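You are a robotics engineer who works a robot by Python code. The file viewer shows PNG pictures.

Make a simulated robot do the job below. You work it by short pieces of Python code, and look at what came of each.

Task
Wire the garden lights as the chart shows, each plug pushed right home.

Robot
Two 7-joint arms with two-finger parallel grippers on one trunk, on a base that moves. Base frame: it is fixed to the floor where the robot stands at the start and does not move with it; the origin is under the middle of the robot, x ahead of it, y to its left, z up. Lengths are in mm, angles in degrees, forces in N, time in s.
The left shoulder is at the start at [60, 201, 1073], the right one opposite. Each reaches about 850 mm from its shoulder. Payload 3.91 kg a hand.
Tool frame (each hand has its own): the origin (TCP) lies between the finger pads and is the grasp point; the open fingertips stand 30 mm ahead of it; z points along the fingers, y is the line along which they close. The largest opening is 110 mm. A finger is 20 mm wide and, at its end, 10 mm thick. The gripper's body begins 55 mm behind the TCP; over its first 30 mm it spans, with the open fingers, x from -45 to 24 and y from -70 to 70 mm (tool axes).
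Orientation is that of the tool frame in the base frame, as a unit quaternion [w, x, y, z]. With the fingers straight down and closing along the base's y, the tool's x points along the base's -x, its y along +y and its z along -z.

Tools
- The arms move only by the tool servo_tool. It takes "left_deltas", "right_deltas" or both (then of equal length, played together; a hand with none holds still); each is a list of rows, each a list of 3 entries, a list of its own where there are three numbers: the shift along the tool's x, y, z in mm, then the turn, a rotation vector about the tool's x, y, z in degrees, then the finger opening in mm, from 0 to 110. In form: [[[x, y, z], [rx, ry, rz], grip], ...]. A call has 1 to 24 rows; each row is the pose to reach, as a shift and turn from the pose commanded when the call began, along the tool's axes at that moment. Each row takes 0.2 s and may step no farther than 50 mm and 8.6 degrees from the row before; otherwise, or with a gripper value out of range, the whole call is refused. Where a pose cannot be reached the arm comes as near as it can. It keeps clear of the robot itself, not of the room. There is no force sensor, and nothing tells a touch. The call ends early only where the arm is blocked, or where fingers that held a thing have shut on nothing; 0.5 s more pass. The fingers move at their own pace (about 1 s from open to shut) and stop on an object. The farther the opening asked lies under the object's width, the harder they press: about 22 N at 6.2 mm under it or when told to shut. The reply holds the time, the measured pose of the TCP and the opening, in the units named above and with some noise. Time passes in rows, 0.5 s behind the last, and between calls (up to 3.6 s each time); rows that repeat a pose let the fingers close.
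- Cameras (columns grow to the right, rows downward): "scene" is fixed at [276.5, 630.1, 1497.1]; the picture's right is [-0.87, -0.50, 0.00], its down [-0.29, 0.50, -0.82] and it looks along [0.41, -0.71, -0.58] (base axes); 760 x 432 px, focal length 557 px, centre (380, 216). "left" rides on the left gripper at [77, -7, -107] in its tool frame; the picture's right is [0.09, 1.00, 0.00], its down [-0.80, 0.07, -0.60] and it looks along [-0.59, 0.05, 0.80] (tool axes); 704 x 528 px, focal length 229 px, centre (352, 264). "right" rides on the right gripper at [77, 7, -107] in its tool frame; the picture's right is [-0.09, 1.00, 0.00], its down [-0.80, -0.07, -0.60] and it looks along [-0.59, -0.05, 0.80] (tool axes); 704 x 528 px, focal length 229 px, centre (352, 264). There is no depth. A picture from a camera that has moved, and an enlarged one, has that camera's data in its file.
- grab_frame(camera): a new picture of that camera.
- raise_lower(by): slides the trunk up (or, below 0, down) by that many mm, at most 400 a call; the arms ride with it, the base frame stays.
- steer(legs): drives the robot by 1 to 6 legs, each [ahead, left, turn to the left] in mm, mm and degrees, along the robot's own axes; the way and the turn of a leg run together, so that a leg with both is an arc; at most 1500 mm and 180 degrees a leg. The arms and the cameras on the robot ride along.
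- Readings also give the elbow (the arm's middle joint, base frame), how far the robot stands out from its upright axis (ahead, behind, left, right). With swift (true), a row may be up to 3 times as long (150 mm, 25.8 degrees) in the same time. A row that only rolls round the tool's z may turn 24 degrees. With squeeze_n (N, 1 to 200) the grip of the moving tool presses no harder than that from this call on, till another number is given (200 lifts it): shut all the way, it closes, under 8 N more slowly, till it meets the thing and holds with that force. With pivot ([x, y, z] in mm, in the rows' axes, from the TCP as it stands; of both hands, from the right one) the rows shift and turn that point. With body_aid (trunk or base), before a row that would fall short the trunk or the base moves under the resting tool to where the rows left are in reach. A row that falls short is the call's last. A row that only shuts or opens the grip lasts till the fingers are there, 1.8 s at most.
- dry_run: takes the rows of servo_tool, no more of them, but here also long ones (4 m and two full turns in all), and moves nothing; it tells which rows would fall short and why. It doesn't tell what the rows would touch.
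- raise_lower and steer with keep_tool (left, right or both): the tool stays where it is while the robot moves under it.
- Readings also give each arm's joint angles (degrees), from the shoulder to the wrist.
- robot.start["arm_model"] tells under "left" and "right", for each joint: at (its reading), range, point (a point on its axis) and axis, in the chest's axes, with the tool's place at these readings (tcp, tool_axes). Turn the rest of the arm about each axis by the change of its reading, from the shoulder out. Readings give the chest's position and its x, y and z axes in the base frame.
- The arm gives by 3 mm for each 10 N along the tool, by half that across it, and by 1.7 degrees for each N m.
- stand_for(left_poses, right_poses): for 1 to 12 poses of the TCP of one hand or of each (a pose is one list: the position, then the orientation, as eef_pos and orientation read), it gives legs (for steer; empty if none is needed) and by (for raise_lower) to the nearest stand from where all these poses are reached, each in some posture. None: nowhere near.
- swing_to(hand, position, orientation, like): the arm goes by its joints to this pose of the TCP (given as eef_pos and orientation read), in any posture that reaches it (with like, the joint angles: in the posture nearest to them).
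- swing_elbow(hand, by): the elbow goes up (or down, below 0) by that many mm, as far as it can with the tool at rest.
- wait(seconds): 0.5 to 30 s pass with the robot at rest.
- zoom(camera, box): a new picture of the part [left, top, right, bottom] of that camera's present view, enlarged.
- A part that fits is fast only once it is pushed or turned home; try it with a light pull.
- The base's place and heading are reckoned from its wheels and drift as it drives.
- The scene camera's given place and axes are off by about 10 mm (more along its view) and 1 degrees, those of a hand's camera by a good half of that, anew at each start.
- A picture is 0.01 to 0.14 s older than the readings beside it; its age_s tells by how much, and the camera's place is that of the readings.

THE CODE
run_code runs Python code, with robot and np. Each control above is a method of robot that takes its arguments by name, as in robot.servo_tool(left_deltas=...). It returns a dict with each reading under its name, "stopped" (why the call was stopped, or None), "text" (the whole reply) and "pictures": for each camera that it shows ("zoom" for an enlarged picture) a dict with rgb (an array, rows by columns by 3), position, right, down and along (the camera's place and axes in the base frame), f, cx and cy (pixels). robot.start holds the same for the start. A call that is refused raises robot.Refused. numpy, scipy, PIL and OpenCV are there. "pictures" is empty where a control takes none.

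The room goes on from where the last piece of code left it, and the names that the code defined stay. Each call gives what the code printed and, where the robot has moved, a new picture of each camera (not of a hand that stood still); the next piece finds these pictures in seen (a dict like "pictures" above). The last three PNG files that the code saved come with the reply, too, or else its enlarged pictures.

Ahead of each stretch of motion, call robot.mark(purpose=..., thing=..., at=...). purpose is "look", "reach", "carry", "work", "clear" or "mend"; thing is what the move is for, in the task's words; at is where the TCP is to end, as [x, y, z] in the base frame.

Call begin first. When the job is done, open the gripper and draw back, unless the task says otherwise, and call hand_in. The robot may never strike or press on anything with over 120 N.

Request:
begin()

```text
The code runs in /workdir/runs/start0.
clock: 0.0
left_eef_pos: [375.1, 37.9, 1168.4]
left_orientation: [-0.001, 0.0, 1.0, -0.001]
left_gripper_width: 109.9
left_joint angles: [-33.2, 18.6, 7.7, 88.9, -17.6, 86.3, 44.1]
left_elbow: [149.0, 254.7, 1396.3]
right_eef_pos: [342.5, -286.0, 1221.6]
right_orientation: [0.0, -0.001, 1.0, 0.001]
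right_gripper_width: 109.8
right_joint angles: [13.2, -4.9, 19.8, 90.0, -18.3, 96.6, 4.7]
right_elbow: [32.0, -309.7, 1392.6]
trunk travel left (down, up): [-517.0, 73.0]
robot x, y, heading: [-0.9, -0.5, 0.1]
stands out: [428.0, 287.0, 329.0, 374.0]
chest position: [0.8, -0.6, 1073.3]
chest axes: [[1.0, 0.0, -0.0012], [0.0, 1.0, 0.0005], [0.0012, -0.0005, 1.0]]
at 0 s; pictures: scene, right, left
```

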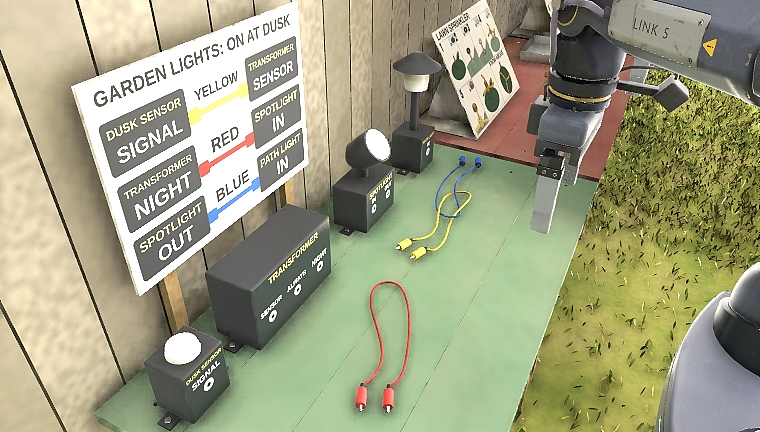

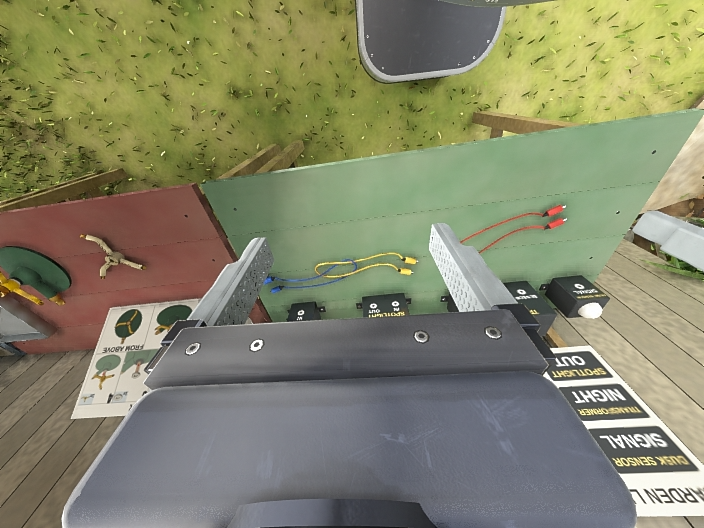

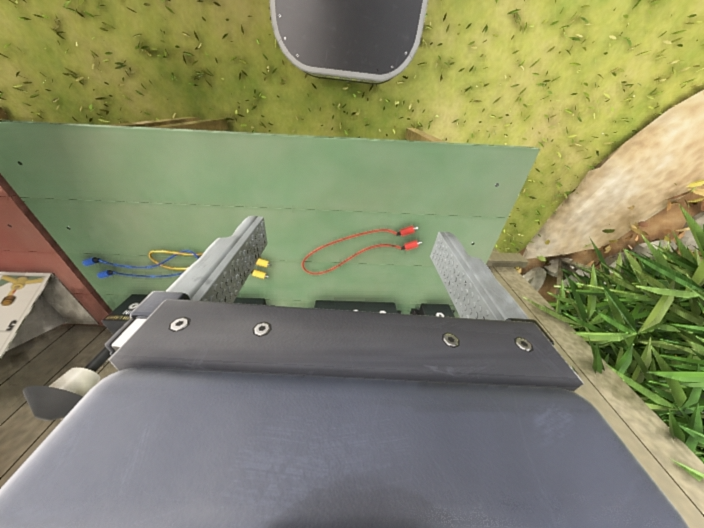

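```python
print(robot.start.keys())
print(robot.start['arm_model'])
for k,p in robot.start['pictures'].items():
    print(k,{a:b for a,b in p.items() if a!='rgb'})
from PIL import Image
def Z(cam,box,name=None):
    r=robot.zoom(camera=cam,box=box)
    p=r['pictures']['zoom']
    if name: Image.fromarray(p['rgb']).save(name)
    return p
z1=Z('scene',[60,0,340,300],'z1.png')
z2=Z('scene',[130,190,350,432],'z2.png')
z3=Z('scene',[320,110,500,270],'z3.png')
print({a:b for a,b in z1.items() if a!='rgb'}, z1['rgb'].shape)
```

```text
dict_keys(['stopped', 'text', 'clock', 'left_eef_pos', 'left_orientation', 'left_gripper_width', 'left_joint angles', 'left_elbow', 'right_eef_pos', 'right_orientation', 'right_gripper_width', 'right_joint angles', 'right_elbow', 'trunk travel left (down, up)', 'robot x, y, heading', 'stands out', 'chest position', 'chest axes', 'pictures', 'arm_model'])
{'left': {'at': [-33.16, 18.63, 7.74, 88.93, -17.56, 86.28, 44.06], 'range': [[-129.0, 129.0], [-84.0, 118.0], [-147.0, 147.0], [2.0, 152.0], [-164.0, 164.0], [-115.0, 115.0], [-172.0, 172.0]], 'point': [[58.9, 146.7, -151.0], [58.8, 201.9, 0.2], [85.8, 218.3, 96.6], [148.7, 256.5, 321.4], [220.4, 187.2, 315.0], [372.5, 40.0, 301.6], [372.6, 39.9, 231.6]], 'axis': [[-0.0011, 0.3434, 0.9392], [0.5474, 0.7862, -0.2868], [-0.2663, -0.1613, -0.9503], [0.6493, 0.6986, -0.3005], [-0.7172, 0.6939, 0.0636], [0.6954, 0.7187, 0.0005], [-0.0013, 0.0005, 1.0]], 'slides': [False, False, False, False, False, False, False], 'tcp': [372.8, 39.8, 96.5], 'tool_axes': [[-1.0, 0.0, -0.0013], [0.0, 1.0, -0.0005], [0.0013, -0.0005, -1.0]]}, 'right': {'at': [13.23, -4.94, 19.8, 90.03, -18.34, 96.61, 4.68], 'range': [[-129.0, 129.0], [-84.0, 118.0], [-147.0, 147.0], [2.0, 152.0], [-164.0, 164.0], [-115.0, 115.0], [-172.0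, 172.0]], 'point': [[58.9, -145.8, -150.8], [58.8, -200.9, 0.4], [50.1, -233.6, 96.0], [30.1, -309.9, 319.0], [128.9, -301.9, 330.6], [338.9, -284.8, 355.3], [339.0, -284.8, 285.3]], 'axis': [[0.0011, 0.3424, -0.9396], [0.2285, 0.9146, 0.3336], [-0.0849, -0.3227, 0.9427], [-0.1135, 0.9431, 0.3126], [0.99, 0.0806, 0.1162], [-0.0812, 0.9967, 0.0001], [0.0012, 0.0002, -1.0]], 'slides': [False, False, False, False, False, False, False], 'tcp': [339.2, -284.7, 150.3], 'tool_axes': [[-1.0, 0.0004, -0.0012], [0.0004, 1.0, 0.0002], [0.0012, 0.0002, -1.0]]}}
scene {'position': array([ 276.5,  630.1, 1497.1]), 'right': array([-0.8665, -0.4991,  0.    ]), 'down': array([-0.2877,  0.4995, -0.8171]), 'along': array([ 0.4079, -0.7081, -0.5764]), 'f': 556.8, 'cx': 380.0, 'cy': 216.0, 'age_s': 0.03}
right {'position': array([ 265.1, -278.3, 1328.1]), 'right': array([8.92e-02, 9.96e-01, 9.00e-04]), 'down': array([ 0.8012, -0.0723,  0.594 ]), 'along': array([ 0.5917, -0.0523, -0.8044]), 'f': 228.6, 'cx': 352.0, 'cy': 264.0, 'age_s': 0.048}
left {'position': array([ 298.3,   32.2, 1273.7]), 'right': array([-8.720e-02,  9.962e-01, -2.000e-04]), 'down': array([0.8008, 0.0703, 0.5948]), 'along': array([ 0.5925,  0.0517, -0.8039]), 'f': 228.6, 'cx': 352.0, 'cy': 264.0, 'age_s': 0.03}
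{'position': array([ 276.5,  630.1, 1497.1]), 'right': array([-0.8665, -0.4991,  0.    ]), 'down': array([-0.2877,  0.4995, -0.8171]), 'along': array([ 0.4079, -0.7081, -0.5764]), 'f': 801.7, 'cx': 547.2, 'cy': 311.0, 'age_s': 0.03} (432, 760, 3)
at 0 s; pictures: z1.png, z2.png, z3.png
```

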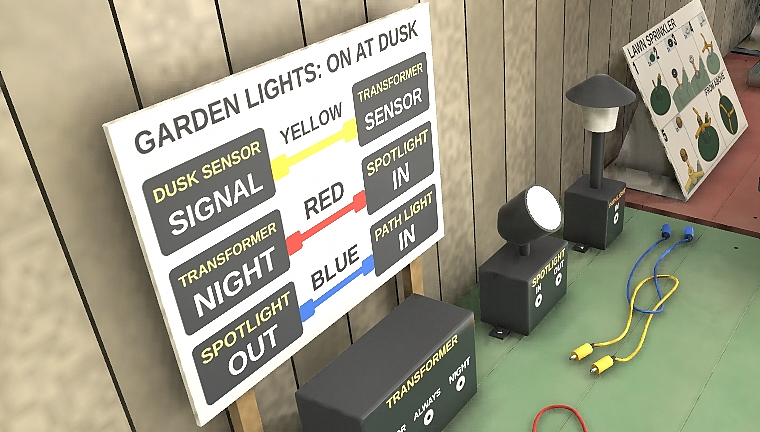

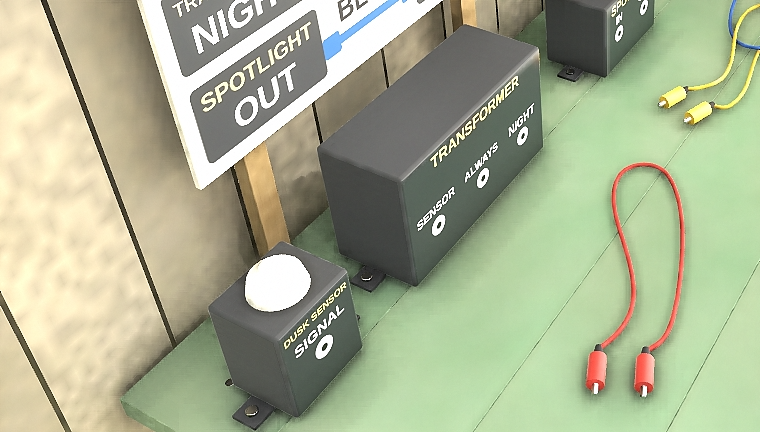

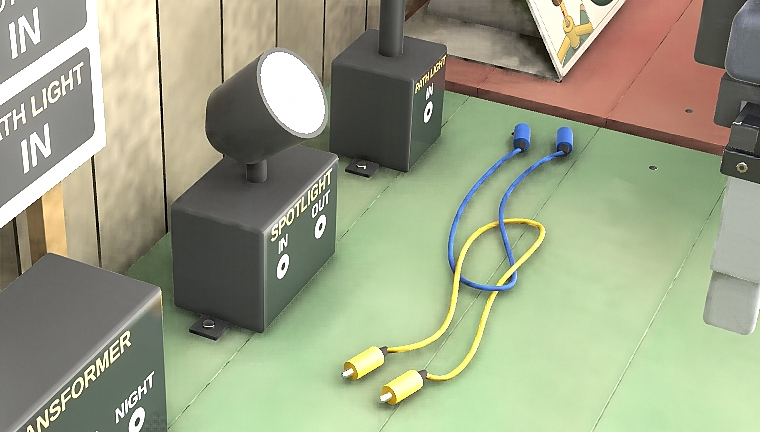

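```python
z1=Z('scene',[415,175,505,226],'z1.png')
z2=Z('right',[250,230,430,330],'z2.png')
z3=Z('left',[280,200,440,300],'z3.png')
```

```text
at 0 s; pictures: z1.png, z2.png, z3.png
```

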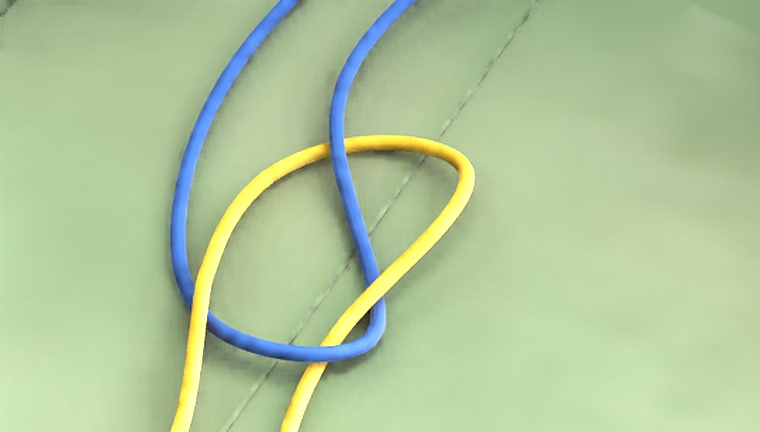

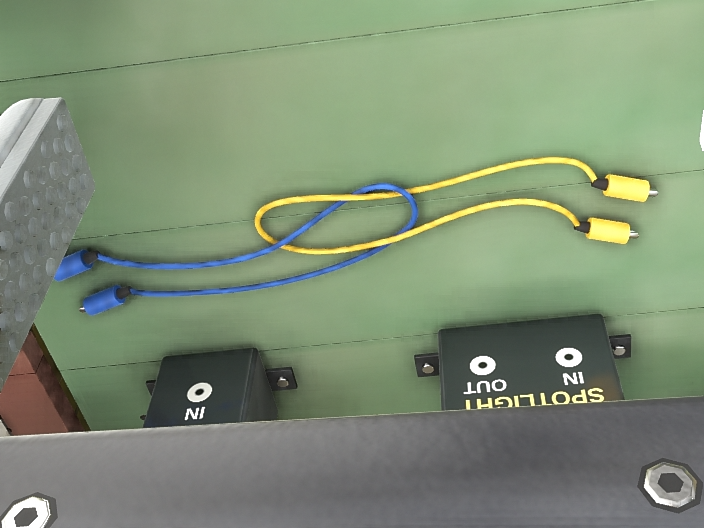

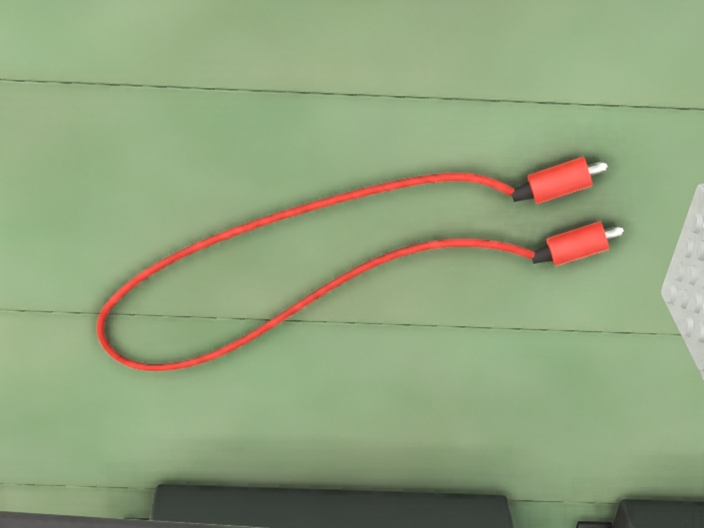

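```python
z1=Z('right',[305,245,375,295],'z1.png')
z2=Z('left',[70,220,230,320],'z2.png')
z3=Z('left',[140,235,210,285],'z3.png')
```

```text
at 0 s; pictures: z1.png, z2.png, z3.png
```

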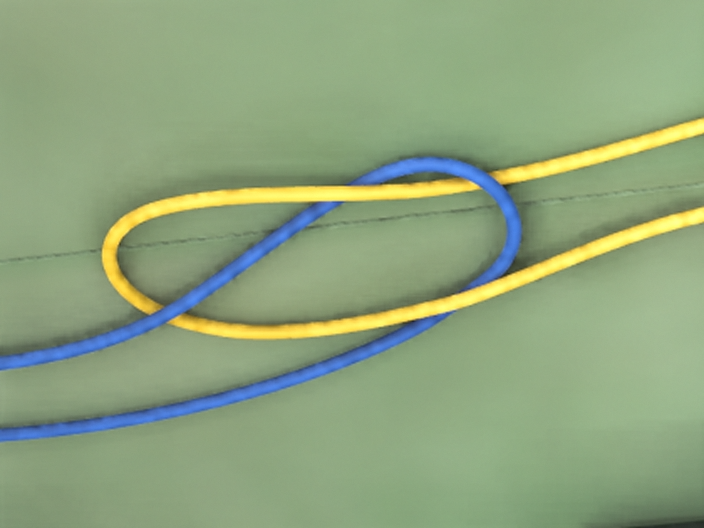

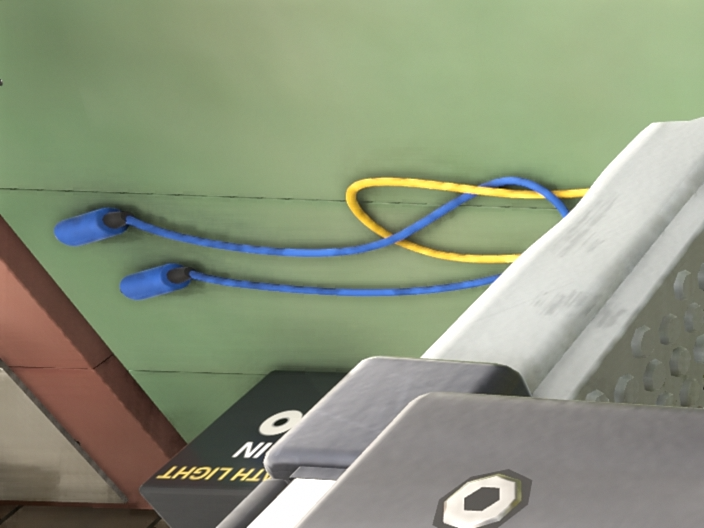

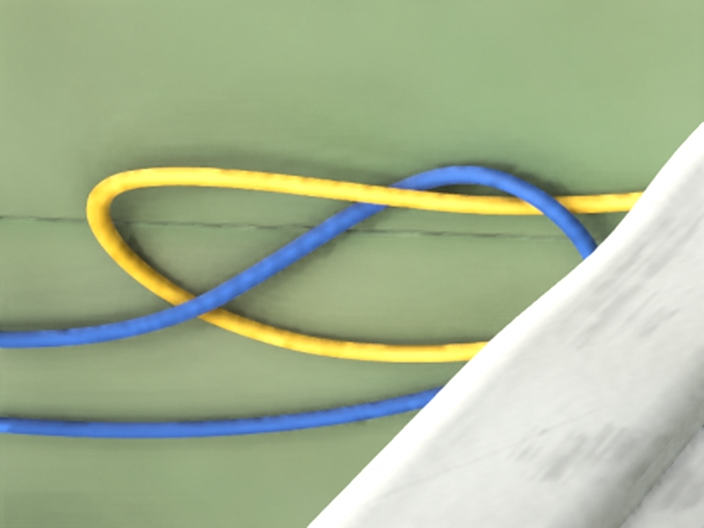

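```python
import pickle
def ray(p,u,v):
    d=np.array(p['along'])+np.array(p['right'])*(u-p['cx'])/p['f']+np.array(p['down'])*(v-p['cy'])/p['f']
    return np.array(p['position'],float), d/np.linalg.norm(d)
def tri(*obs):
    A=np.zeros((3,3));b=np.zeros(3);R=[]
    for p,u,v in obs:
        o,d=ray(p,u,v);M=np.eye(3)-np.outer(d,d);A+=M;b+=M@o;R.append((o,M))
    x=np.linalg.solve(A,b)
    return x,[round(float(np.linalg.norm(M@(x-o))),1) for o,M in R]
def onz(p,u,v,z):
    o,d=ray(p,u,v);return o+d*(z-o[2])/d[2]
def proj(p,X):
    d=np.array(X)-p['position'];z=d@p['along']
    return np.array([p['cx']+p['f']*(d@p['right'])/z,p['cy']+p['f']*(d@p['down'])/z])
np.set_printoptions(precision=1,suppress=True)
sA=Z('scene',[330,370,430,427],'z1.png')
rA=Z('right',[520,190,590,242],'z2.png')
lA=Z('left',[375,215,435,260],'z3.png')
```

```text
at 0 s; pictures: z1.png, z2.png, z3.png
```

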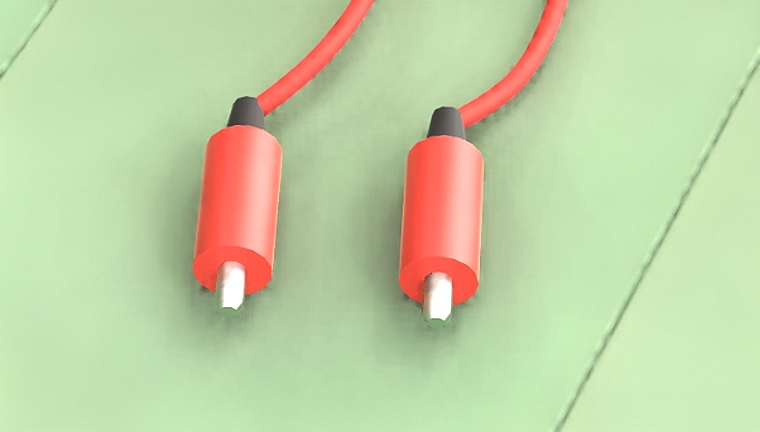

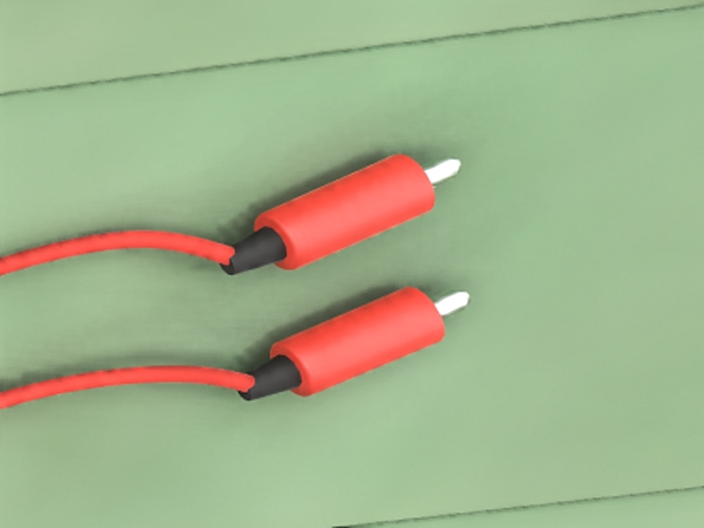

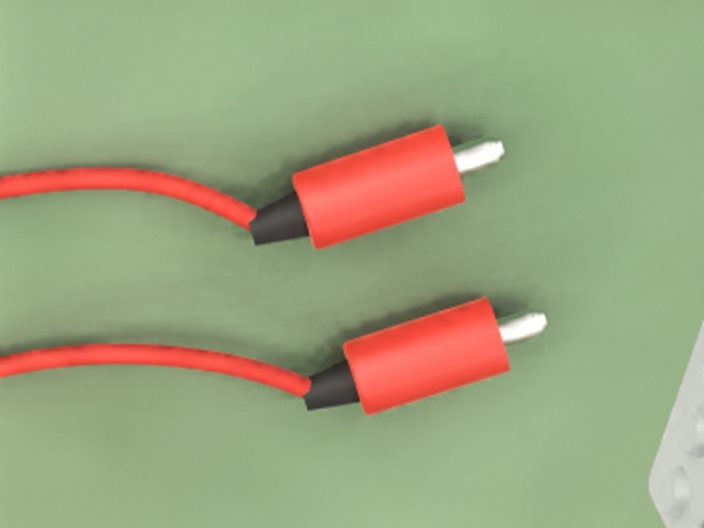

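```python
sB=Z('scene',[350,175,510,265],'z1.png')
rB=Z('right',[350,250,440,318],'z2.png')
lB=Z('left',[225,250,305,310],'z3.png')
```

```text
at 0 s; pictures: z1.png, z2.png, z3.png
```

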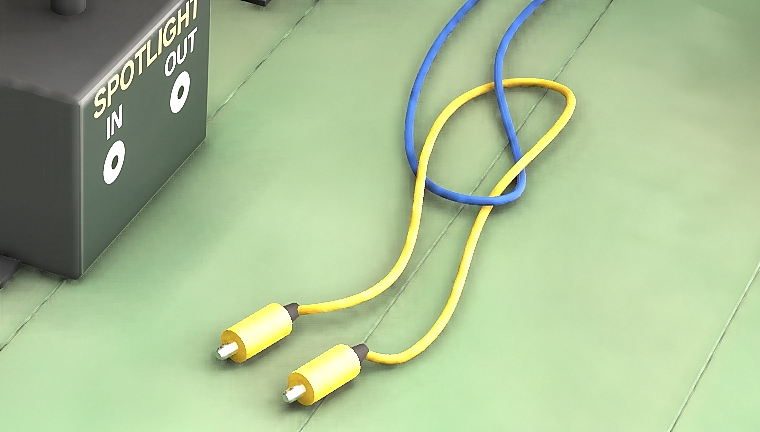

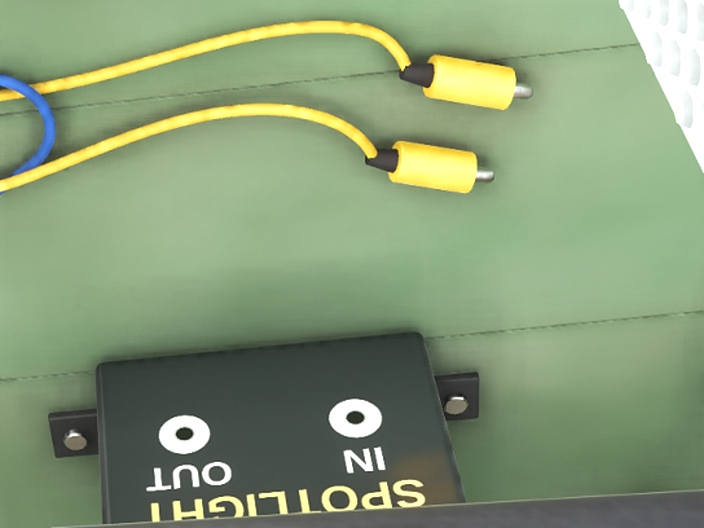

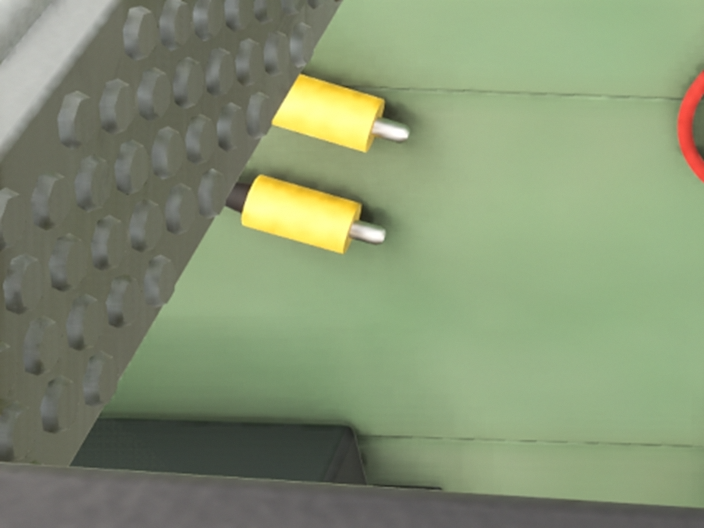

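```python
sC=Z('scene',[140,240,400,432],'z1.png')
rC=Z('right',[495,255,615,345],'z2.png')
lC=Z('left',[310,250,470,370],'z3.png')
```

```text
at 0 s; pictures: z1.png, z2.png, z3.png
```

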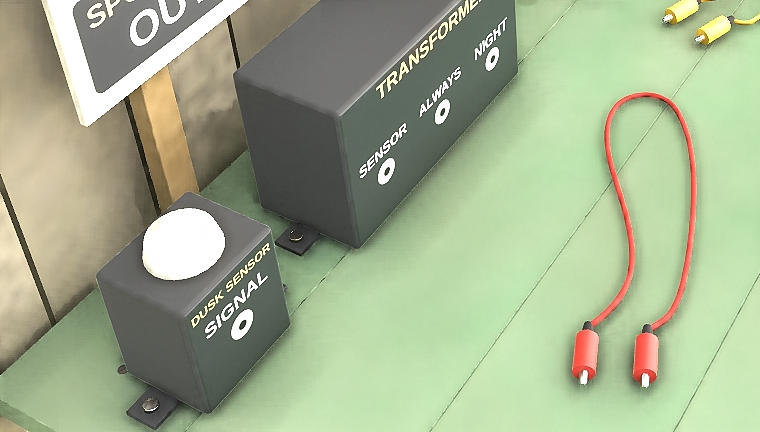

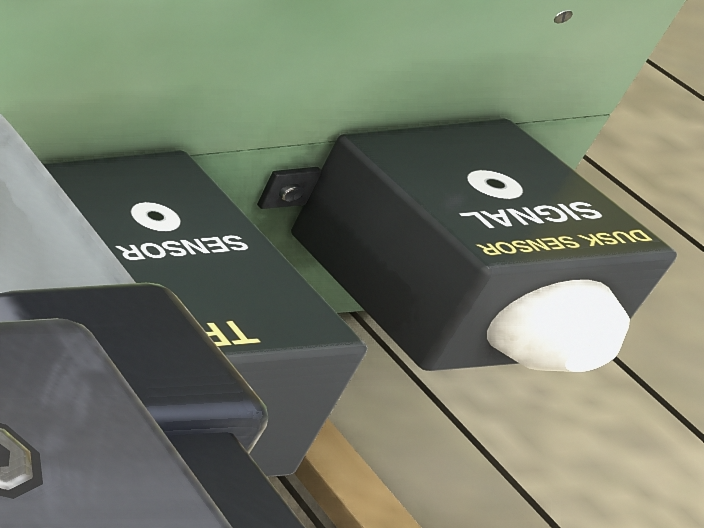

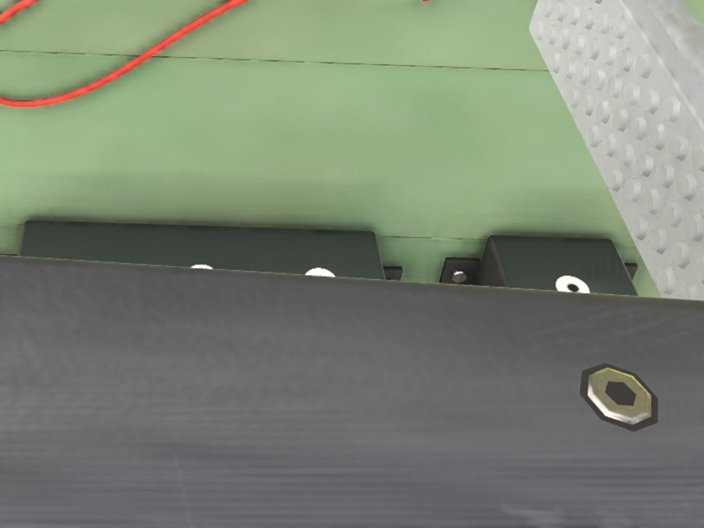

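```python
sD=Z('scene',[385,120,505,188],'z1.png')
rD=Z('right',[250,265,330,325],'z2.png')
lD=Z('left',[70,245,180,327],'z3.png')
```

```text
at 0 s; pictures: z1.png, z2.png, z3.png
```

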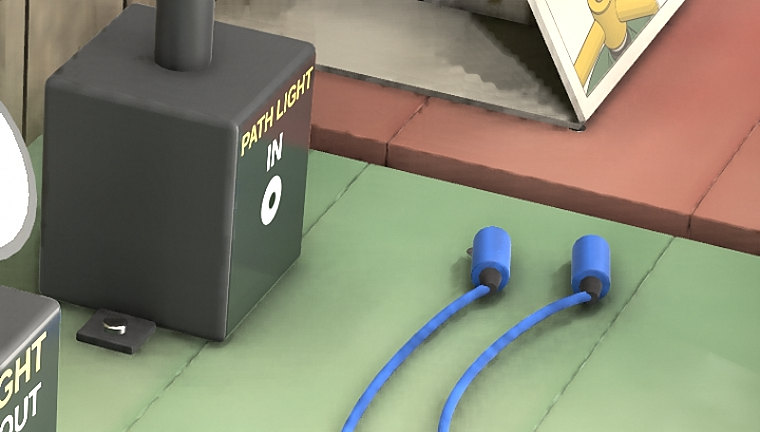

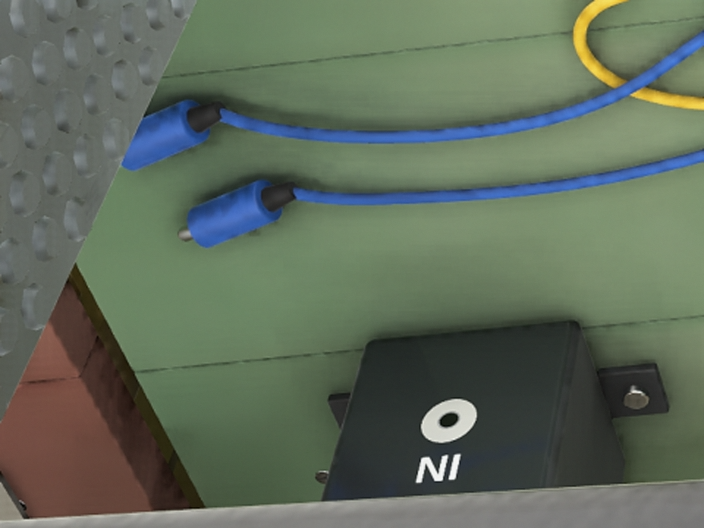

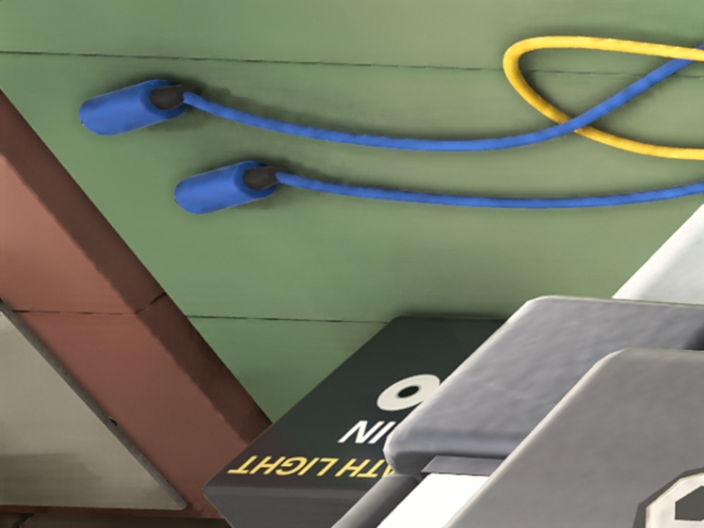

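```python
OBS={
'R1tip':[(sA,231,309),(rA,468,297),(lA,547,320)],
'R2tip':[(sA,437,320),(rA,460,164),(lA,504,149)],
'R1tail':[(sA,247,103),(rA,243,389),(lA,306,396)],
'R2tail':[(sA,446,113),(rA,226,261),(lA,253,230)],
'Y1tip':[(sB,219,355),(rB,494,176),(lB,385,236)],
'Y2tip':[(sB,286,398),(rB,532,92),(lB,409,134)],
'Y1tail':[(sB,297,310),(rB,367,158)],
'Y2tail':[(sB,366,351),(rB,402,72)],
'B1tail':[(sD,489,282),(rD,294,193),(lD,277,176)],
'B2tail':[(sD,591,292),(rD,221,113),(lD,185,95)],
'SPIN':[(sB,114,162),(rB,355,418)],
'SPOUT':[(sB,180,92),(rB,184,434)],
'PLIN':[(sD,271,200),(rD,449,420),(lD,408,392)],
'SIG':[(sC,242,325),(rC,495,183),(lC,572,288)],
'SENS':[(sC,386,171),(rC,155,216)],
'sp_bl':[(sB,80,277),(rB,420,333),(lB,353,427)],
'sp_br':[(sB,206,141),(rB,98,364)],
'pl_bl':[(sD,224,341),(rD,576,322)],
'pl_br':[(sD,300,256),(rD,368,341),(lD,396,317)],
'ds_bl':[(sC,209,412),(rC,509,119),(lC,611,240)],
'ds_br':[(sC,290,324),(rC,340,135),(lC,489,236)],
'tr_bl':[(sC,358,248),(rC,186,151),(lC,374,232)],
'tr_br':[(sC,518,72),(lC,25,221)],
'tr_tl':[(sC,339,115),(rC,364,345)],
'ds_tl':[(sC,185,319),(rC,674,253)],
'ds_tr':[(sC,270,228),(rC,486,268)],
}
for k,o in OBS.items():
    x,e=tri(*o);print(k,x,e, tri(*o[1:]) if len(o)==3 else '')
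```

```text
R1tip [551.8 218.9 816. ] [8.1, 2.0, 6.6] (array([551.5, 213.6, 824.6]), [2.1, 2.1])
R2tip [516.7 201.5 815.3] [7.5, 2.3, 6.2] (array([516.1, 195.8, 824.8]), [1.9, 1.9])
R1tail [574.  176.  814.7] [7.9, 1.7, 6.8] (array([572.8, 170.9, 824. ]), [2.4, 2.4])
R2tail [538.5 158.2 813.9] [7.3, 1.9, 6.5] (array([537.2, 153. , 823.9]), [2.2, 2.2])
Y1tip [ 687.5 -141.6  813.4] [11.6, 3.4, 10.8] (array([ 678.2, -143.2,  832.3]), [2.6, 2.6])
Y2tip [ 650.4 -130.7  812.6] [11.1, 3.6, 10.3] (array([ 642.2, -132.5,  831.3]), [2.3, 2.3])
Y1tail [ 674.1 -184.4  806.7] [7.1, 7.1] 
Y2tail [ 635.9 -173.1  807. ] [7.0, 7.0] 
B1tail [ 706.5 -526.7  813.6] [14.3, 3.6, 13.2] (array([ 691.3, -514.1,  839.2]), [2.1, 2.1])
B2tail [ 669.8 -541.9  812.4] [14.5, 4.1, 13.3] (array([ 655.4, -528. ,  839. ]), [1.6, 1.6])
SPIN [ 769.1 -192.8  846.7] [6.9, 6.9] 
SPOUT [ 772.7 -258.2  845.7] [7.2, 7.2] 
PLIN [ 781.9 -482.4  852.4] [15.8, 3.3, 14.5] (array([ 763.9, -472. ,  876.8]), [3.1, 3.1])
SIG [744.8 311.1 856.4] [9.5, 0.2, 9.6] (array([741.7, 304.1, 865.6]), [4.6, 4.6])
SENS [750.1 160.7 851.4] [5.2, 5.2] 
sp_bl [ 769.  -163.5  810.3] [12.4, 2.3, 11.4] (array([ 759.9, -164.7,  827.3]), [3.6, 3.6])
sp_br [ 776.6 -290.   799.6] [8.0, 8.0] 
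pl_bl [ 784.5 -442.4  798.8] [8.3, 8.3] 
pl_br [ 786.2 -521.9  807.5] [16.3, 3.3, 15.1] (array([ 767.4, -509.3,  834.7]), [3.2, 3.2])
ds_bl [744.7 350.2 814. ] [8.7, 0.6, 9.2] (array([742.1, 343.4, 822.8]), [4.7, 4.7])
ds_br [749.4 272.4 811.9] [9.6, 0.4, 9.9] (array([745. , 264.9, 823.1]), [4.7, 4.7])
tr_bl [752.5 198.2 812.3] [9.7, 0.8, 9.7] (array([747. , 191.1, 824.4]), [4.3, 4.3])
tr_br [767.7 -26.7 804.3] [11.3, 11.3] 
tr_tl [747.8 197.1 936.6] [5.6, 5.6] 
ds_tl [740.3 349.3 901.9] [6.1, 6.1] 
ds_tr [744.9 272.6 901.6] [4.8, 4.8]
at 0 s; pictures: none, as the robot has not moved
```

```python
from scipy.optimize import least_squares
from scipy.spatial.transform import Rotation as Rot
for p in (sA,sB,sC,sD): p['cam']='scene'
for p in (rA,rB,rC,rD): p['cam']='right'
for p in (lA,lB,lC,lD): p['cam']='left'
CAL={c:np.zeros(6) for c in ('scene','left','right')}
def corr(p,cal=None):
    cal=CAL if cal is None else cal
    c=cal[p['cam']]
    R=np.array([p['right'],p['down'],p['along']],float).T
    U,_,Vt=np.linalg.svd(R);R=U@Vt
    R2=R@Rot.from_rotvec(np.radians(c[3:])).as_matrix()
    return dict(position=np.array(p['position'])+R@c[:3],right=R2[:,0],down=R2[:,1],along=R2[:,2],f=p['f'],cx=p['cx'],cy=p['cy'],cam=p['cam'])
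names=list(OBS)
def res(x):
    cal={c:x[6*i:6*i+6] for i,c in enumerate(CAL)}
    zt,zs,zp=x[18:21];P=dict(zip(names,x[21:].reshape(-1,3)))
    r=[]
    r+=list(cal['scene']/[7,7,12,.7,.7,.7])+list(cal['left']/[4,4,6,.4,.4,.4])+list(cal['right']/[4,4,6,.4,.4,.4])
    for k in names:
        for p,u,v in OBS[k]:
            q=corr(p,cal);dist=np.linalg.norm(P[k]-q['position'])
            s=0.4 if k.isupper() else 1.2
            o,d=ray(q,u,v);e=(P[k]-o)-d*((P[k]-o)@d)
            r+=list(e/s)
        if k[-3:] in('_bl','_br'): r.append((P[k][2]-zt)/1.0)
        if k.isupper(): r.append((P[k][2]-zs)/0.3)
        if 'tip' in k or 'tail' in k: r.append((P[k][2]-zp)/0.7)
    return np.array(r)
x0=np.r_[np.zeros(18),820,860,830,np.array([tri(*OBS[k])[0] for k in names]).ravel()]
s=least_squares(res,x0)
np.set_printoptions(precision=2,suppress=True)
print(s.cost,len(s.fun)); 
cov=np.linalg.inv(s.jac.T@s.jac);sd=np.sqrt(np.diag(cov))
for i,c in enumerate(CAL): CAL[c]=s.x[6*i:6*i+6].copy();print(c,CAL[c],sd[6*i:6*i+6])
print(s.x[18:21],sd[18:21])
P=dict(zip(names,s.x[21:].reshape(-1,3)))
for i,k in enumerate(names): print(k,P[k],sd[21+3*i:24+3*i])
```

```text
10.996780517451468 242
scene [-0.35 -4.47  0.31  0.84  0.15 -0.06] [5.36 4.89 8.11 0.22 0.26 0.32]
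left [-0.15  0.23  5.15  0.43  0.09 -0.27] [3.04 3.12 3.94 0.3  0.2  0.21]
right [ 0.52 -1.41 -3.82 -0.33 -0.14 -0.02] [3.61 3.21 4.12 0.27 0.2  0.2 ]
[822.22 864.92 827.  ] [6.59 6.16 6.35]
R1tip [548.29 211.02 827.11] [4.75 4.41 6.36]
R2tip [513.61 193.67 827.06] [4.51 4.23 6.36]
R1tail [569.79 168.83 826.94] [4.88 4.12 6.37]
R2tail [534.64 151.17 826.88] [4.62 3.95 6.36]
Y1tip [ 681.92 -142.4   827.03] [5.88 3.59 6.37]
Y2tip [ 644.9  -131.51  826.94] [5.54 3.48 6.37]
Y1tail [ 669.21 -188.14  826.84] [5.82 3.79 6.38]
Y2tail [ 631.53 -177.09  826.87] [5.48 3.67 6.37]
B1tail [ 702.81 -523.31  827.2 ] [6.66 6.55 6.4 ]
B2tail [ 665.84 -537.32  827.1 ] [6.34 6.66 6.39]
SPIN [ 764.   -196.45  864.96] [6.49 3.89 6.15]
SPOUT [ 767.07 -260.79  864.94] [6.6  4.24 6.15]
PLIN [ 777.79 -479.82  864.87] [7.09 6.08 6.17]
SIG [739.51 303.48 864.89] [6.18 5.42 6.18]
SENS [747.16 152.92 864.96] [6.17 4.31 6.16]
sp_bl [ 763.42 -164.37  822.64] [6.61 3.86 6.6 ]
sp_br [ 769.68 -291.54  821.73] [6.85 4.6  6.62]
pl_bl [ 776.96 -440.97  822.22] [7.18 5.87 6.64]
pl_br [ 781.02 -517.95  822.  ] [7.36 6.64 6.65]
ds_bl [739.6  341.85 822.5 ] [6.37 5.84 6.63]
ds_br [743.48 264.89 822.02] [6.35 5.18 6.62]
tr_bl [746.7  191.78 822.45] [6.34 4.62 6.61]
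tr_br [757.45 -26.12 822.19] [6.53 3.74 6.64]
tr_tl [745.12 189.97 948.49] [6.13 4.63 5.6 ]
ds_tl [738.09 340.66 912.85] [6.26 5.8  5.96]
ds_tr [742.48 264.48 913.23] [6.22 5.18 5.92]
at 0 s; pictures: none, as the robot has not moved
```

```python
import cv2
def topview(p,z,xr,yr,s=1.0):
    q=corr(p)
    ys=np.arange(yr[1],yr[0],-1/s);xs=np.arange(xr[1],xr[0],-1/s)
    Y,X=np.meshgrid(ys,xs)
    D=np.stack([X,Y,np.full_like(X,z)],-1)-q['position']
    zz=D@q['along'];u=q['cx']+q['f']*(D@q['right'])/zz;v=q['cy']+q['f']*(D@q['down'])/zz
    u[zz<=0]=-10
    im=cv2.remap(np.ascontiguousarray(p['rgb']),u.astype('f4'),v.astype('f4'),cv2.INTER_CUBIC)
    return im
def grid(im,xr,yr,s,step=50):
    im=im.copy();ov=im.copy()
    for x in range(int(np.ceil(xr[0]/step)*step),xr[1],step):
        r=int((xr[1]-x)*s);cv2.line(ov,(0,r),(im.shape[1],r),(255,255,255),1)
    for y in range(int(np.ceil(yr[0]/step)*step),yr[1],step):
        c=int((yr[1]-y)*s);cv2.line(ov,(c,0),(c,im.shape[0]),(255,255,255),1)
    im=cv2.addWeighted(im,.7,ov,.3,0)
    for x in range(int(np.ceil(xr[0]/step)*step),xr[1],step):
        r=int((xr[1]-x)*s);cv2.putText(im,str(x),(2,r-2),0,.4,(255,0,255),1)
    for y in range(int(np.ceil(yr[0]/step)*step),yr[1],step):
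        c=int((yr[1]-y)*s);cv2.putText(im,str(y),(c+2,12),0,.4,(255,0,255),1)
    return im
def Z(cam,box,name=None):
    r=robot.zoom(camera=cam,box=[int(b) for b in box])
    p=r['pictures']['zoom'];p['cam']=cam
    if name: Image.fromarray(p['rgb']).save(name)
    return p
sE=Z('scene',[340,145,540,270],'z1.png')
sF=Z('scene',[240,270,500,425],'z2.png')
im=np.maximum(topview(sE,822,(400,850),(-620,380),1.3),topview(sF,822,(400,850),(-620,380),1.3))
Image.fromarray(grid(im,(400,850),(-620,380),1.3)).save('z3.png')
# other sockets on the transformer
for n,(u,v) in dict(ALW=(442,111),NIGHT=(492,59)).items(): print(n,onz(corr(sC),u,v,864.9))
```

```text
ALW [751.23  81.65 864.9 ]
NIGHT [753.89  12.35 864.9 ]
at 0 s; pictures: z1.png, z2.png, z3.png
```

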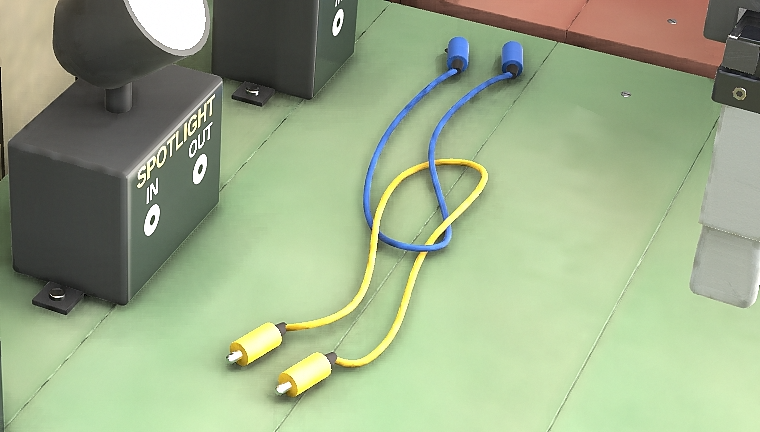

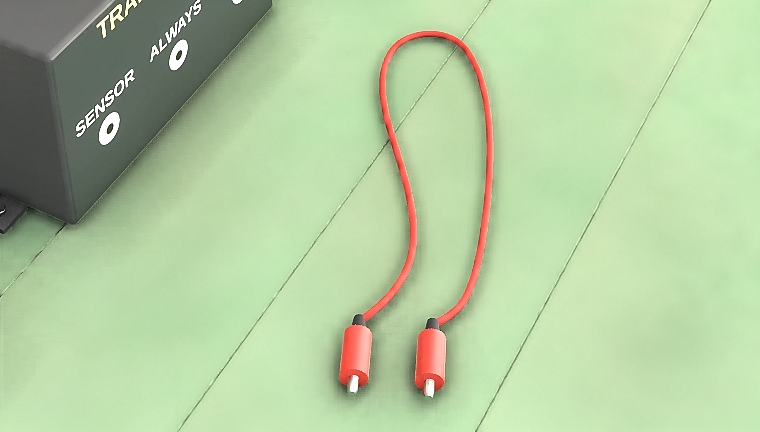

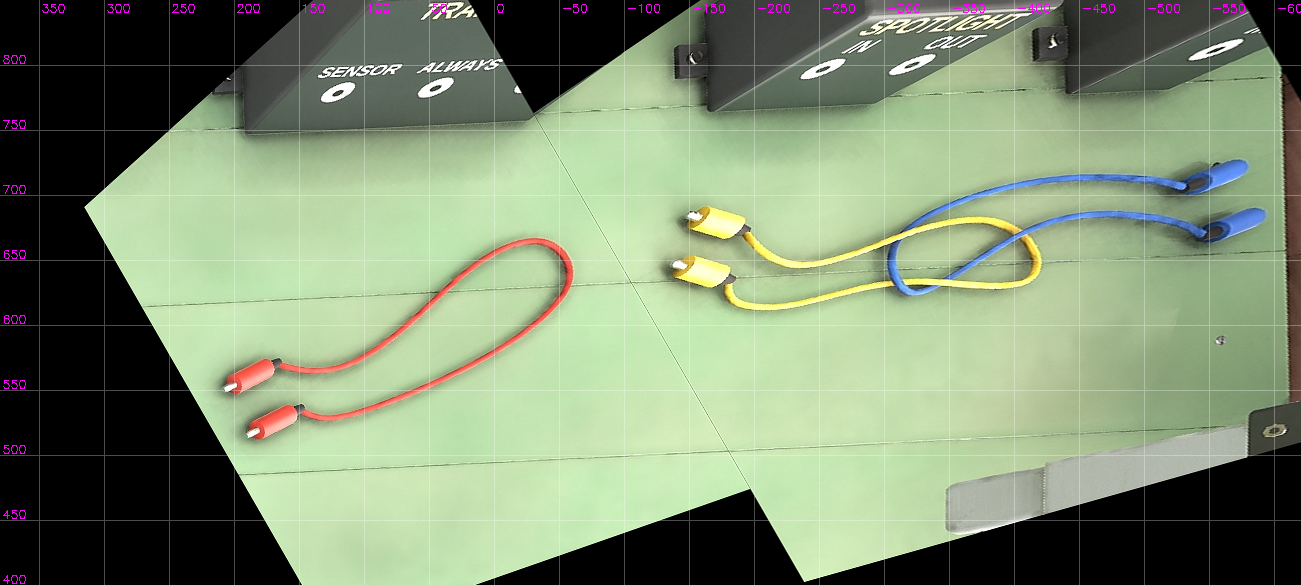

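```python
S0=robot.start['pictures']
for c in S0:S0[c]['cam']=c
for c,u,v,z in [('left',539,148,820),('left',0,122,820),('right',203,183,820),('right',700,110,820),('scene',96,414,820),('scene',598,183,820),('scene',512,428,820)]:
    print(c,onz(corr(S0[c]),u,v,z))
lF=Z('left',[215,195,315,270],'z1.png')
lG=Z('left',[400,210,500,285],'z2.png')
a=Z('left',[260,0,440,135]);b=Z('right',[340,0,520,135])
Image.fromarray(np.hstack([a['rgb'],b['rgb']])).save('z3.png')
lBase,rBase=a,b
```

```text
left [343.24 368.71 820.  ]
left [ 389.04 -553.95  820.  ]
right [ 390.01 -619.7   820.  ]
right [344.79 361.07 820.  ]
scene [873.77 398.86 820.  ]
scene [ 393.38 -616.3   820.  ]
scene [353.14 125.07 820.  ]
at 0 s; pictures: z1.png, z2.png, z3.png
```

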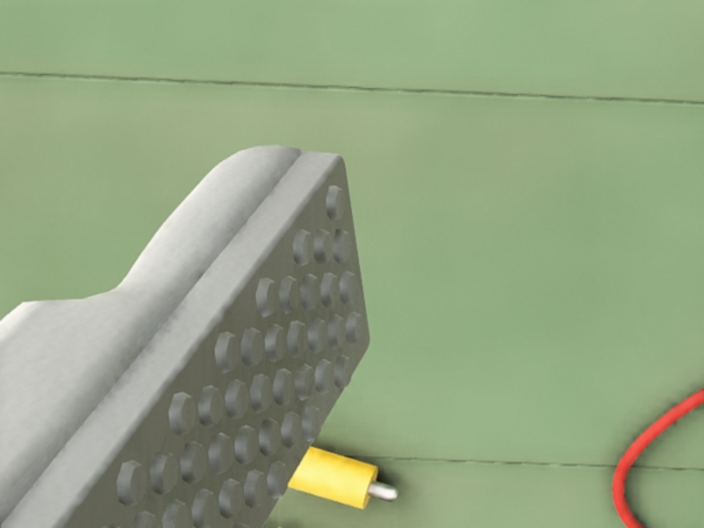

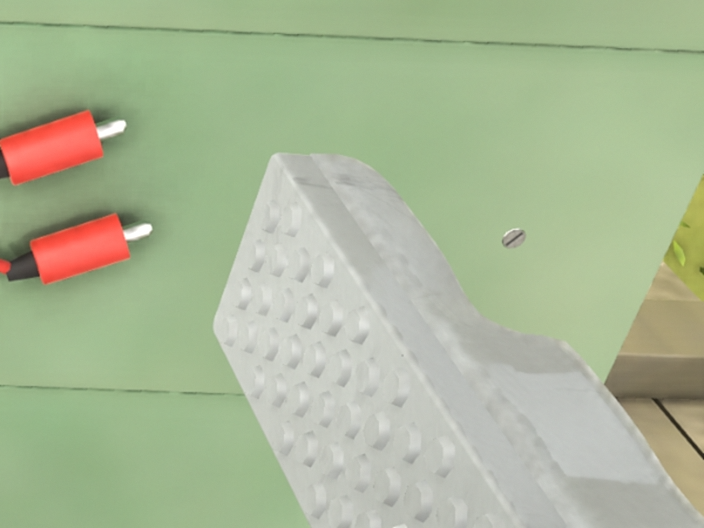

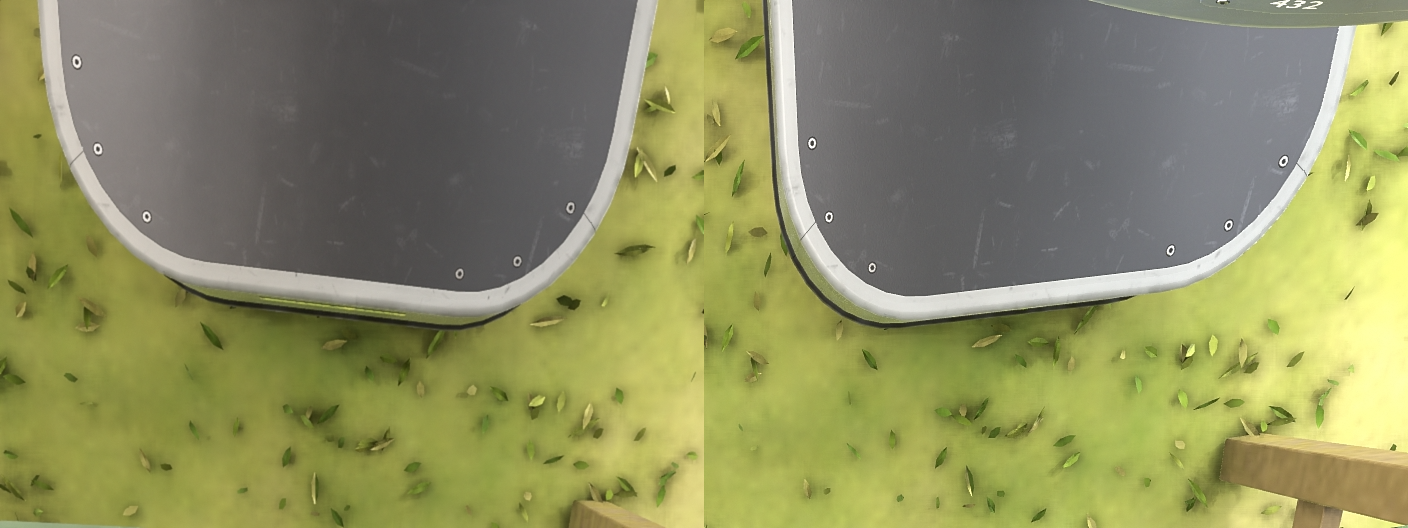

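```python
print('base front',tri((corr(lBase),460,273),(corr(rBase),1171-704,250)), tri((corr(lBase),147,217),(corr(rBase),872-704,267)))
print('foot',tri((corr(lBase),575,502),(corr(rBase),1225-704,438)))
AM=robot.start['arm_model']
def Q2R(q): return Rot.from_quat([q[1],q[2],q[3],q[0]]).as_matrix()
def R2Q(R): q=Rot.from_matrix(R).as_quat();return [float(q[3]),float(q[0]),float(q[1]),float(q[2])]
def rodr(a,t):
    K=np.array([[0,-a[2],a[1]],[a[2],0,-a[0]],[-a[1],a[0],0]]);return np.eye(3)+np.sin(t)*K+(1-np.cos(t))*K@K
def fk(h,q):
    m=AM[h];R=np.eye(3);t=np.zeros(3);pts=[]
    for i in range(7):
        a=np.array(m['axis'][i]);a=a/np.linalg.norm(a);p=np.array(m['point'][i])
        pts.append(R@p+t)
        Ri=rodr(a,np.radians(q[i]-m['at'][i]));t=t+R@(p-Ri@p);R=R@Ri
    return R@np.array(m['tcp'])+t,R@np.array(m['tool_axes']).T,np.array(pts)
def ori(head,tilt,roll=0):
    th=np.radians(tilt)
    R=np.array([[-np.cos(th),0,-np.sin(th)],[0,1,0],[np.sin(th),0,-np.cos(th)]]).T
    return rodr([0,0,1],np.radians(head))@rodr([1,0,0],np.radians(roll))@R
def ik(h,p,R,q0,chest):
    rg=np.array(AM[h]['range']);p=np.array(p)-chest
    def f(q):
        pp,RR,_=fk(h,q)
        return np.r_[pp-p,300*Rot.from_matrix(RR@R.T).as_rotvec(),0.02*(q-q0)]
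    s=least_squares(f,np.clip(q0,rg[:,0]+3.1,rg[:,1]-3.1),bounds=(rg[:,0]+3,rg[:,1]-3))
    return s.x,np.linalg.norm(s.fun[:6])
np.set_printoptions(precision=0,suppress=True,linewidth=150)
seqL=[('Y1',[674,-172,852],74,30),('hi',[520,-200,1350],30,70),('hi2',[520,100,1420],10,70),('SIG',[710,302,887],3,30),('SENS',[718,152,887],3,30),('R1',[562,185,852],117,30),('NIGHT',[725,12,887],3,30),('R2',[527,168,852],117,30),('SPIN',[735,-197,887],3,30)]
seqR=[('B2',[672,-555,852],-70,30),('hi',[520,-450,1350],-30,70),('hi2',[520,-520,1420],-10,70),('PLIN',[749,-481,887],3,30),('SPOUT',[738,-262,887],3,30),('SPIN',[735,-197,887],3,30)]
for chest in ([50,-170,1073],[90,-170,1073],[90,-170,1140]):
  print(chest)
  for h,seq in (('left',seqL),('right',seqR)):
    q=np.array(robot.start[h+'_joint angles'])
    for n,p,hd,tl in seq:
        q,e=ik(h,p,ori(hd,tl),q,np.array(chest));print('  ',h,n,q,round(e,1),fk(h,q)[2][3]+chest)
```

```text
base front (array([215.02, 111.19, 246.15]), [2.2, 2.2]) (array([ 202.4 , -160.8 ,  241.15]), [2.8, 2.8])
foot (array([393.8 , 308.95, -21.44]), [4.3, 4.3])
[50, -170, 1073]
   left Y1 [-32.  87. -18.  36. -30.  77. 113.] 0.0 [ 395. -130. 1151.]
   left hi [-73.  35. -21.  69. -69.  85.  84.] 0.0 [ 166.  -48. 1397.]
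   left hi2 [-70. -12. -33.  87. -69.  59.  43.] 0.0 [  84.  208. 1361.]
   left SIG [ 33.  54.  14.  59. -25.  33. -14.] 0.0 [ 337.  241. 1209.]
   left SENS [ 11.  51.  -2.  74. -29.  23.   9.] 0.0 [ 368.  153. 1254.]
   left R1 [-18.  65. -46.  78.  -9.  55. 116.] 0.0 [ 400.   -6. 1240.]
   left NIGHT [ -7.  56.  -8.  75. -39.  23.  35.] 0.0 [ 388.   65. 1261.]
   left R2 [-21.  61. -45.  88. -12.  50. 120.] 0.0 [ 386.  -13. 1262.]
   left SPIN [-29.  73. -14.  56. -31.  36.  47.] 0.0 [ 392.  -79. 1221.]
   right B2 [ -0.  60. -20.  69. -44.  42.  92.] 0.0 [ 402. -428. 1232.]
   right hi [-21.  -6.   7.  99. -80.  62.  71.] 0.0 [  78. -497. 1386.]
   right hi2 [-32. -13. -17.  83. -47.  46.  22.] 0.0 [  45. -521. 1369.]
   right PLIN [ 14.  56.   5.  64. -29.  29.   0.] 0.0 [ 380. -501. 1226.]
   right SPOUT [-16.  62. -11.  69. -31.  26.  30.] 0.0 [ 397. -347. 1249.]
   right SPIN [-23.  67. -12.  64. -30.  29.  36.] 0.0 [ 395. -303. 1240.]
[90, -170, 1073]
   left Y1 [-37.  81. -21.  52. -27.  69. 118.] 0.0 [ 414. -140. 1193.]
   left hi [-79.  32. -24.  74. -68.  88.  86.] 0.0 [ 182.  -36. 1403.]
   left hi2 [-76. -19. -29.  91. -76.  69.  46.] 0.0 [ 122.  242. 1337.]
   left SIG [-117.  -77.  -93.   71. -102.   65.   11.] 0.0 [ 298.  333. 1042.]
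   left SENS [-126.  -81.  -95.   85. -115.   71.   35.] 2.3 [ 345.  304. 1030.]
   left R1 [-126.  -79. -104.   93. -109.  112.  153.] 24.3 [ 344.  306. 1042.]
   left NIGHT [-126.  -81. -100.  101. -120.   66.   52.] 80.7 [ 345.  304. 1030.]
   left R2 [-126.  -77. -107.  100. -104.  112.  160.] 14.8 [ 342.  309. 1056.]
   left SPIN [-126.  -81. -104.  113. -125.   55.   65.] 229.7 [ 345.  304. 1030.]
   right B2 [ -5.  57. -28.  80. -42.  35.  94.] 0.0 [ 430. -410. 1257.]
   right hi [-24. -12.   8. 104. -79.  66.  71.] 0.0 [  87. -510. 1375.]
   right hi2 [-40. -20. -17.  88. -55.  52.  26.] 0.0 [  60. -549. 1347.]
   right PLIN [ 16.  50.   6.  76. -35.  23.   6.] 0.0 [ 398. -513. 1252.]
   right SPOUT [-19.  58. -14.  80. -35.  20.  37.] 0.0 [ 419. -344. 1275.]
   right SPIN [-27.  62. -15.  76. -34.  23.  43.] 0.0 [ 416. -299. 1267.]
[90, -170, 1140]
   left Y1 [-35.  89. -21.  49. -27.  65. 120.] 0.0 [ 425. -149. 1213.]
   left hi [-79.  33. -24.  86. -69.  84.  97.] 0.0 [ 183.  -39. 1469.]
   left hi2 [-72. -24. -29. 105. -81.  64.  55.] 0.0 [ 108.  259. 1387.]
   left SIG [-117.  -81. -100.   69. -104.   56.   11.] 0.0 [ 298.  330. 1088.]
   left SENS [-126.  -81. -107.   84. -115.   59.   39.] 2.2 [ 345.  304. 1097.]
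   left R1 [-126.  -81. -113.   91. -110.  104.  155.] 26.5 [ 345.  304. 1097.]
   left NIGHT [-126.  -81. -109.   99. -123.   57.   56.] 82.1 [ 345.  304. 1097.]
   left R2 [-126.  -81. -115.   97. -108.  105.  161.] 14.4 [ 345.  304. 1097.]
   left SPIN [-126.  -81. -112.  112. -128.   50.   68.] 232.6 [ 345.  304. 1097.]
   right B2 [-10.  70. -42.  77. -19.  25.  83.] 0.0 [ 462. -357. 1267.]
   right hi [-28. -12.   0. 116. -87.  62.  83.] 0.0 [  87. -515. 1440.]
   right hi2 [-46. -26. -24. 102. -66.  47.  36.] 0.0 [  48. -574. 1391.]
   right PLIN [ 20.  58.   8.  75. -46.  18.  14.] 0.0 [ 419. -522. 1275.]
   right SPOUT [-18.  66. -16.  79. -41.  13.  45.] 0.0 [ 443. -328. 1302.]
   right SPIN [-25.  70. -17.  74. -39.  17.  50.] 0.0 [ 437. -282. 1294.]
at 0 s; pictures: none, as the robot has not moved
```

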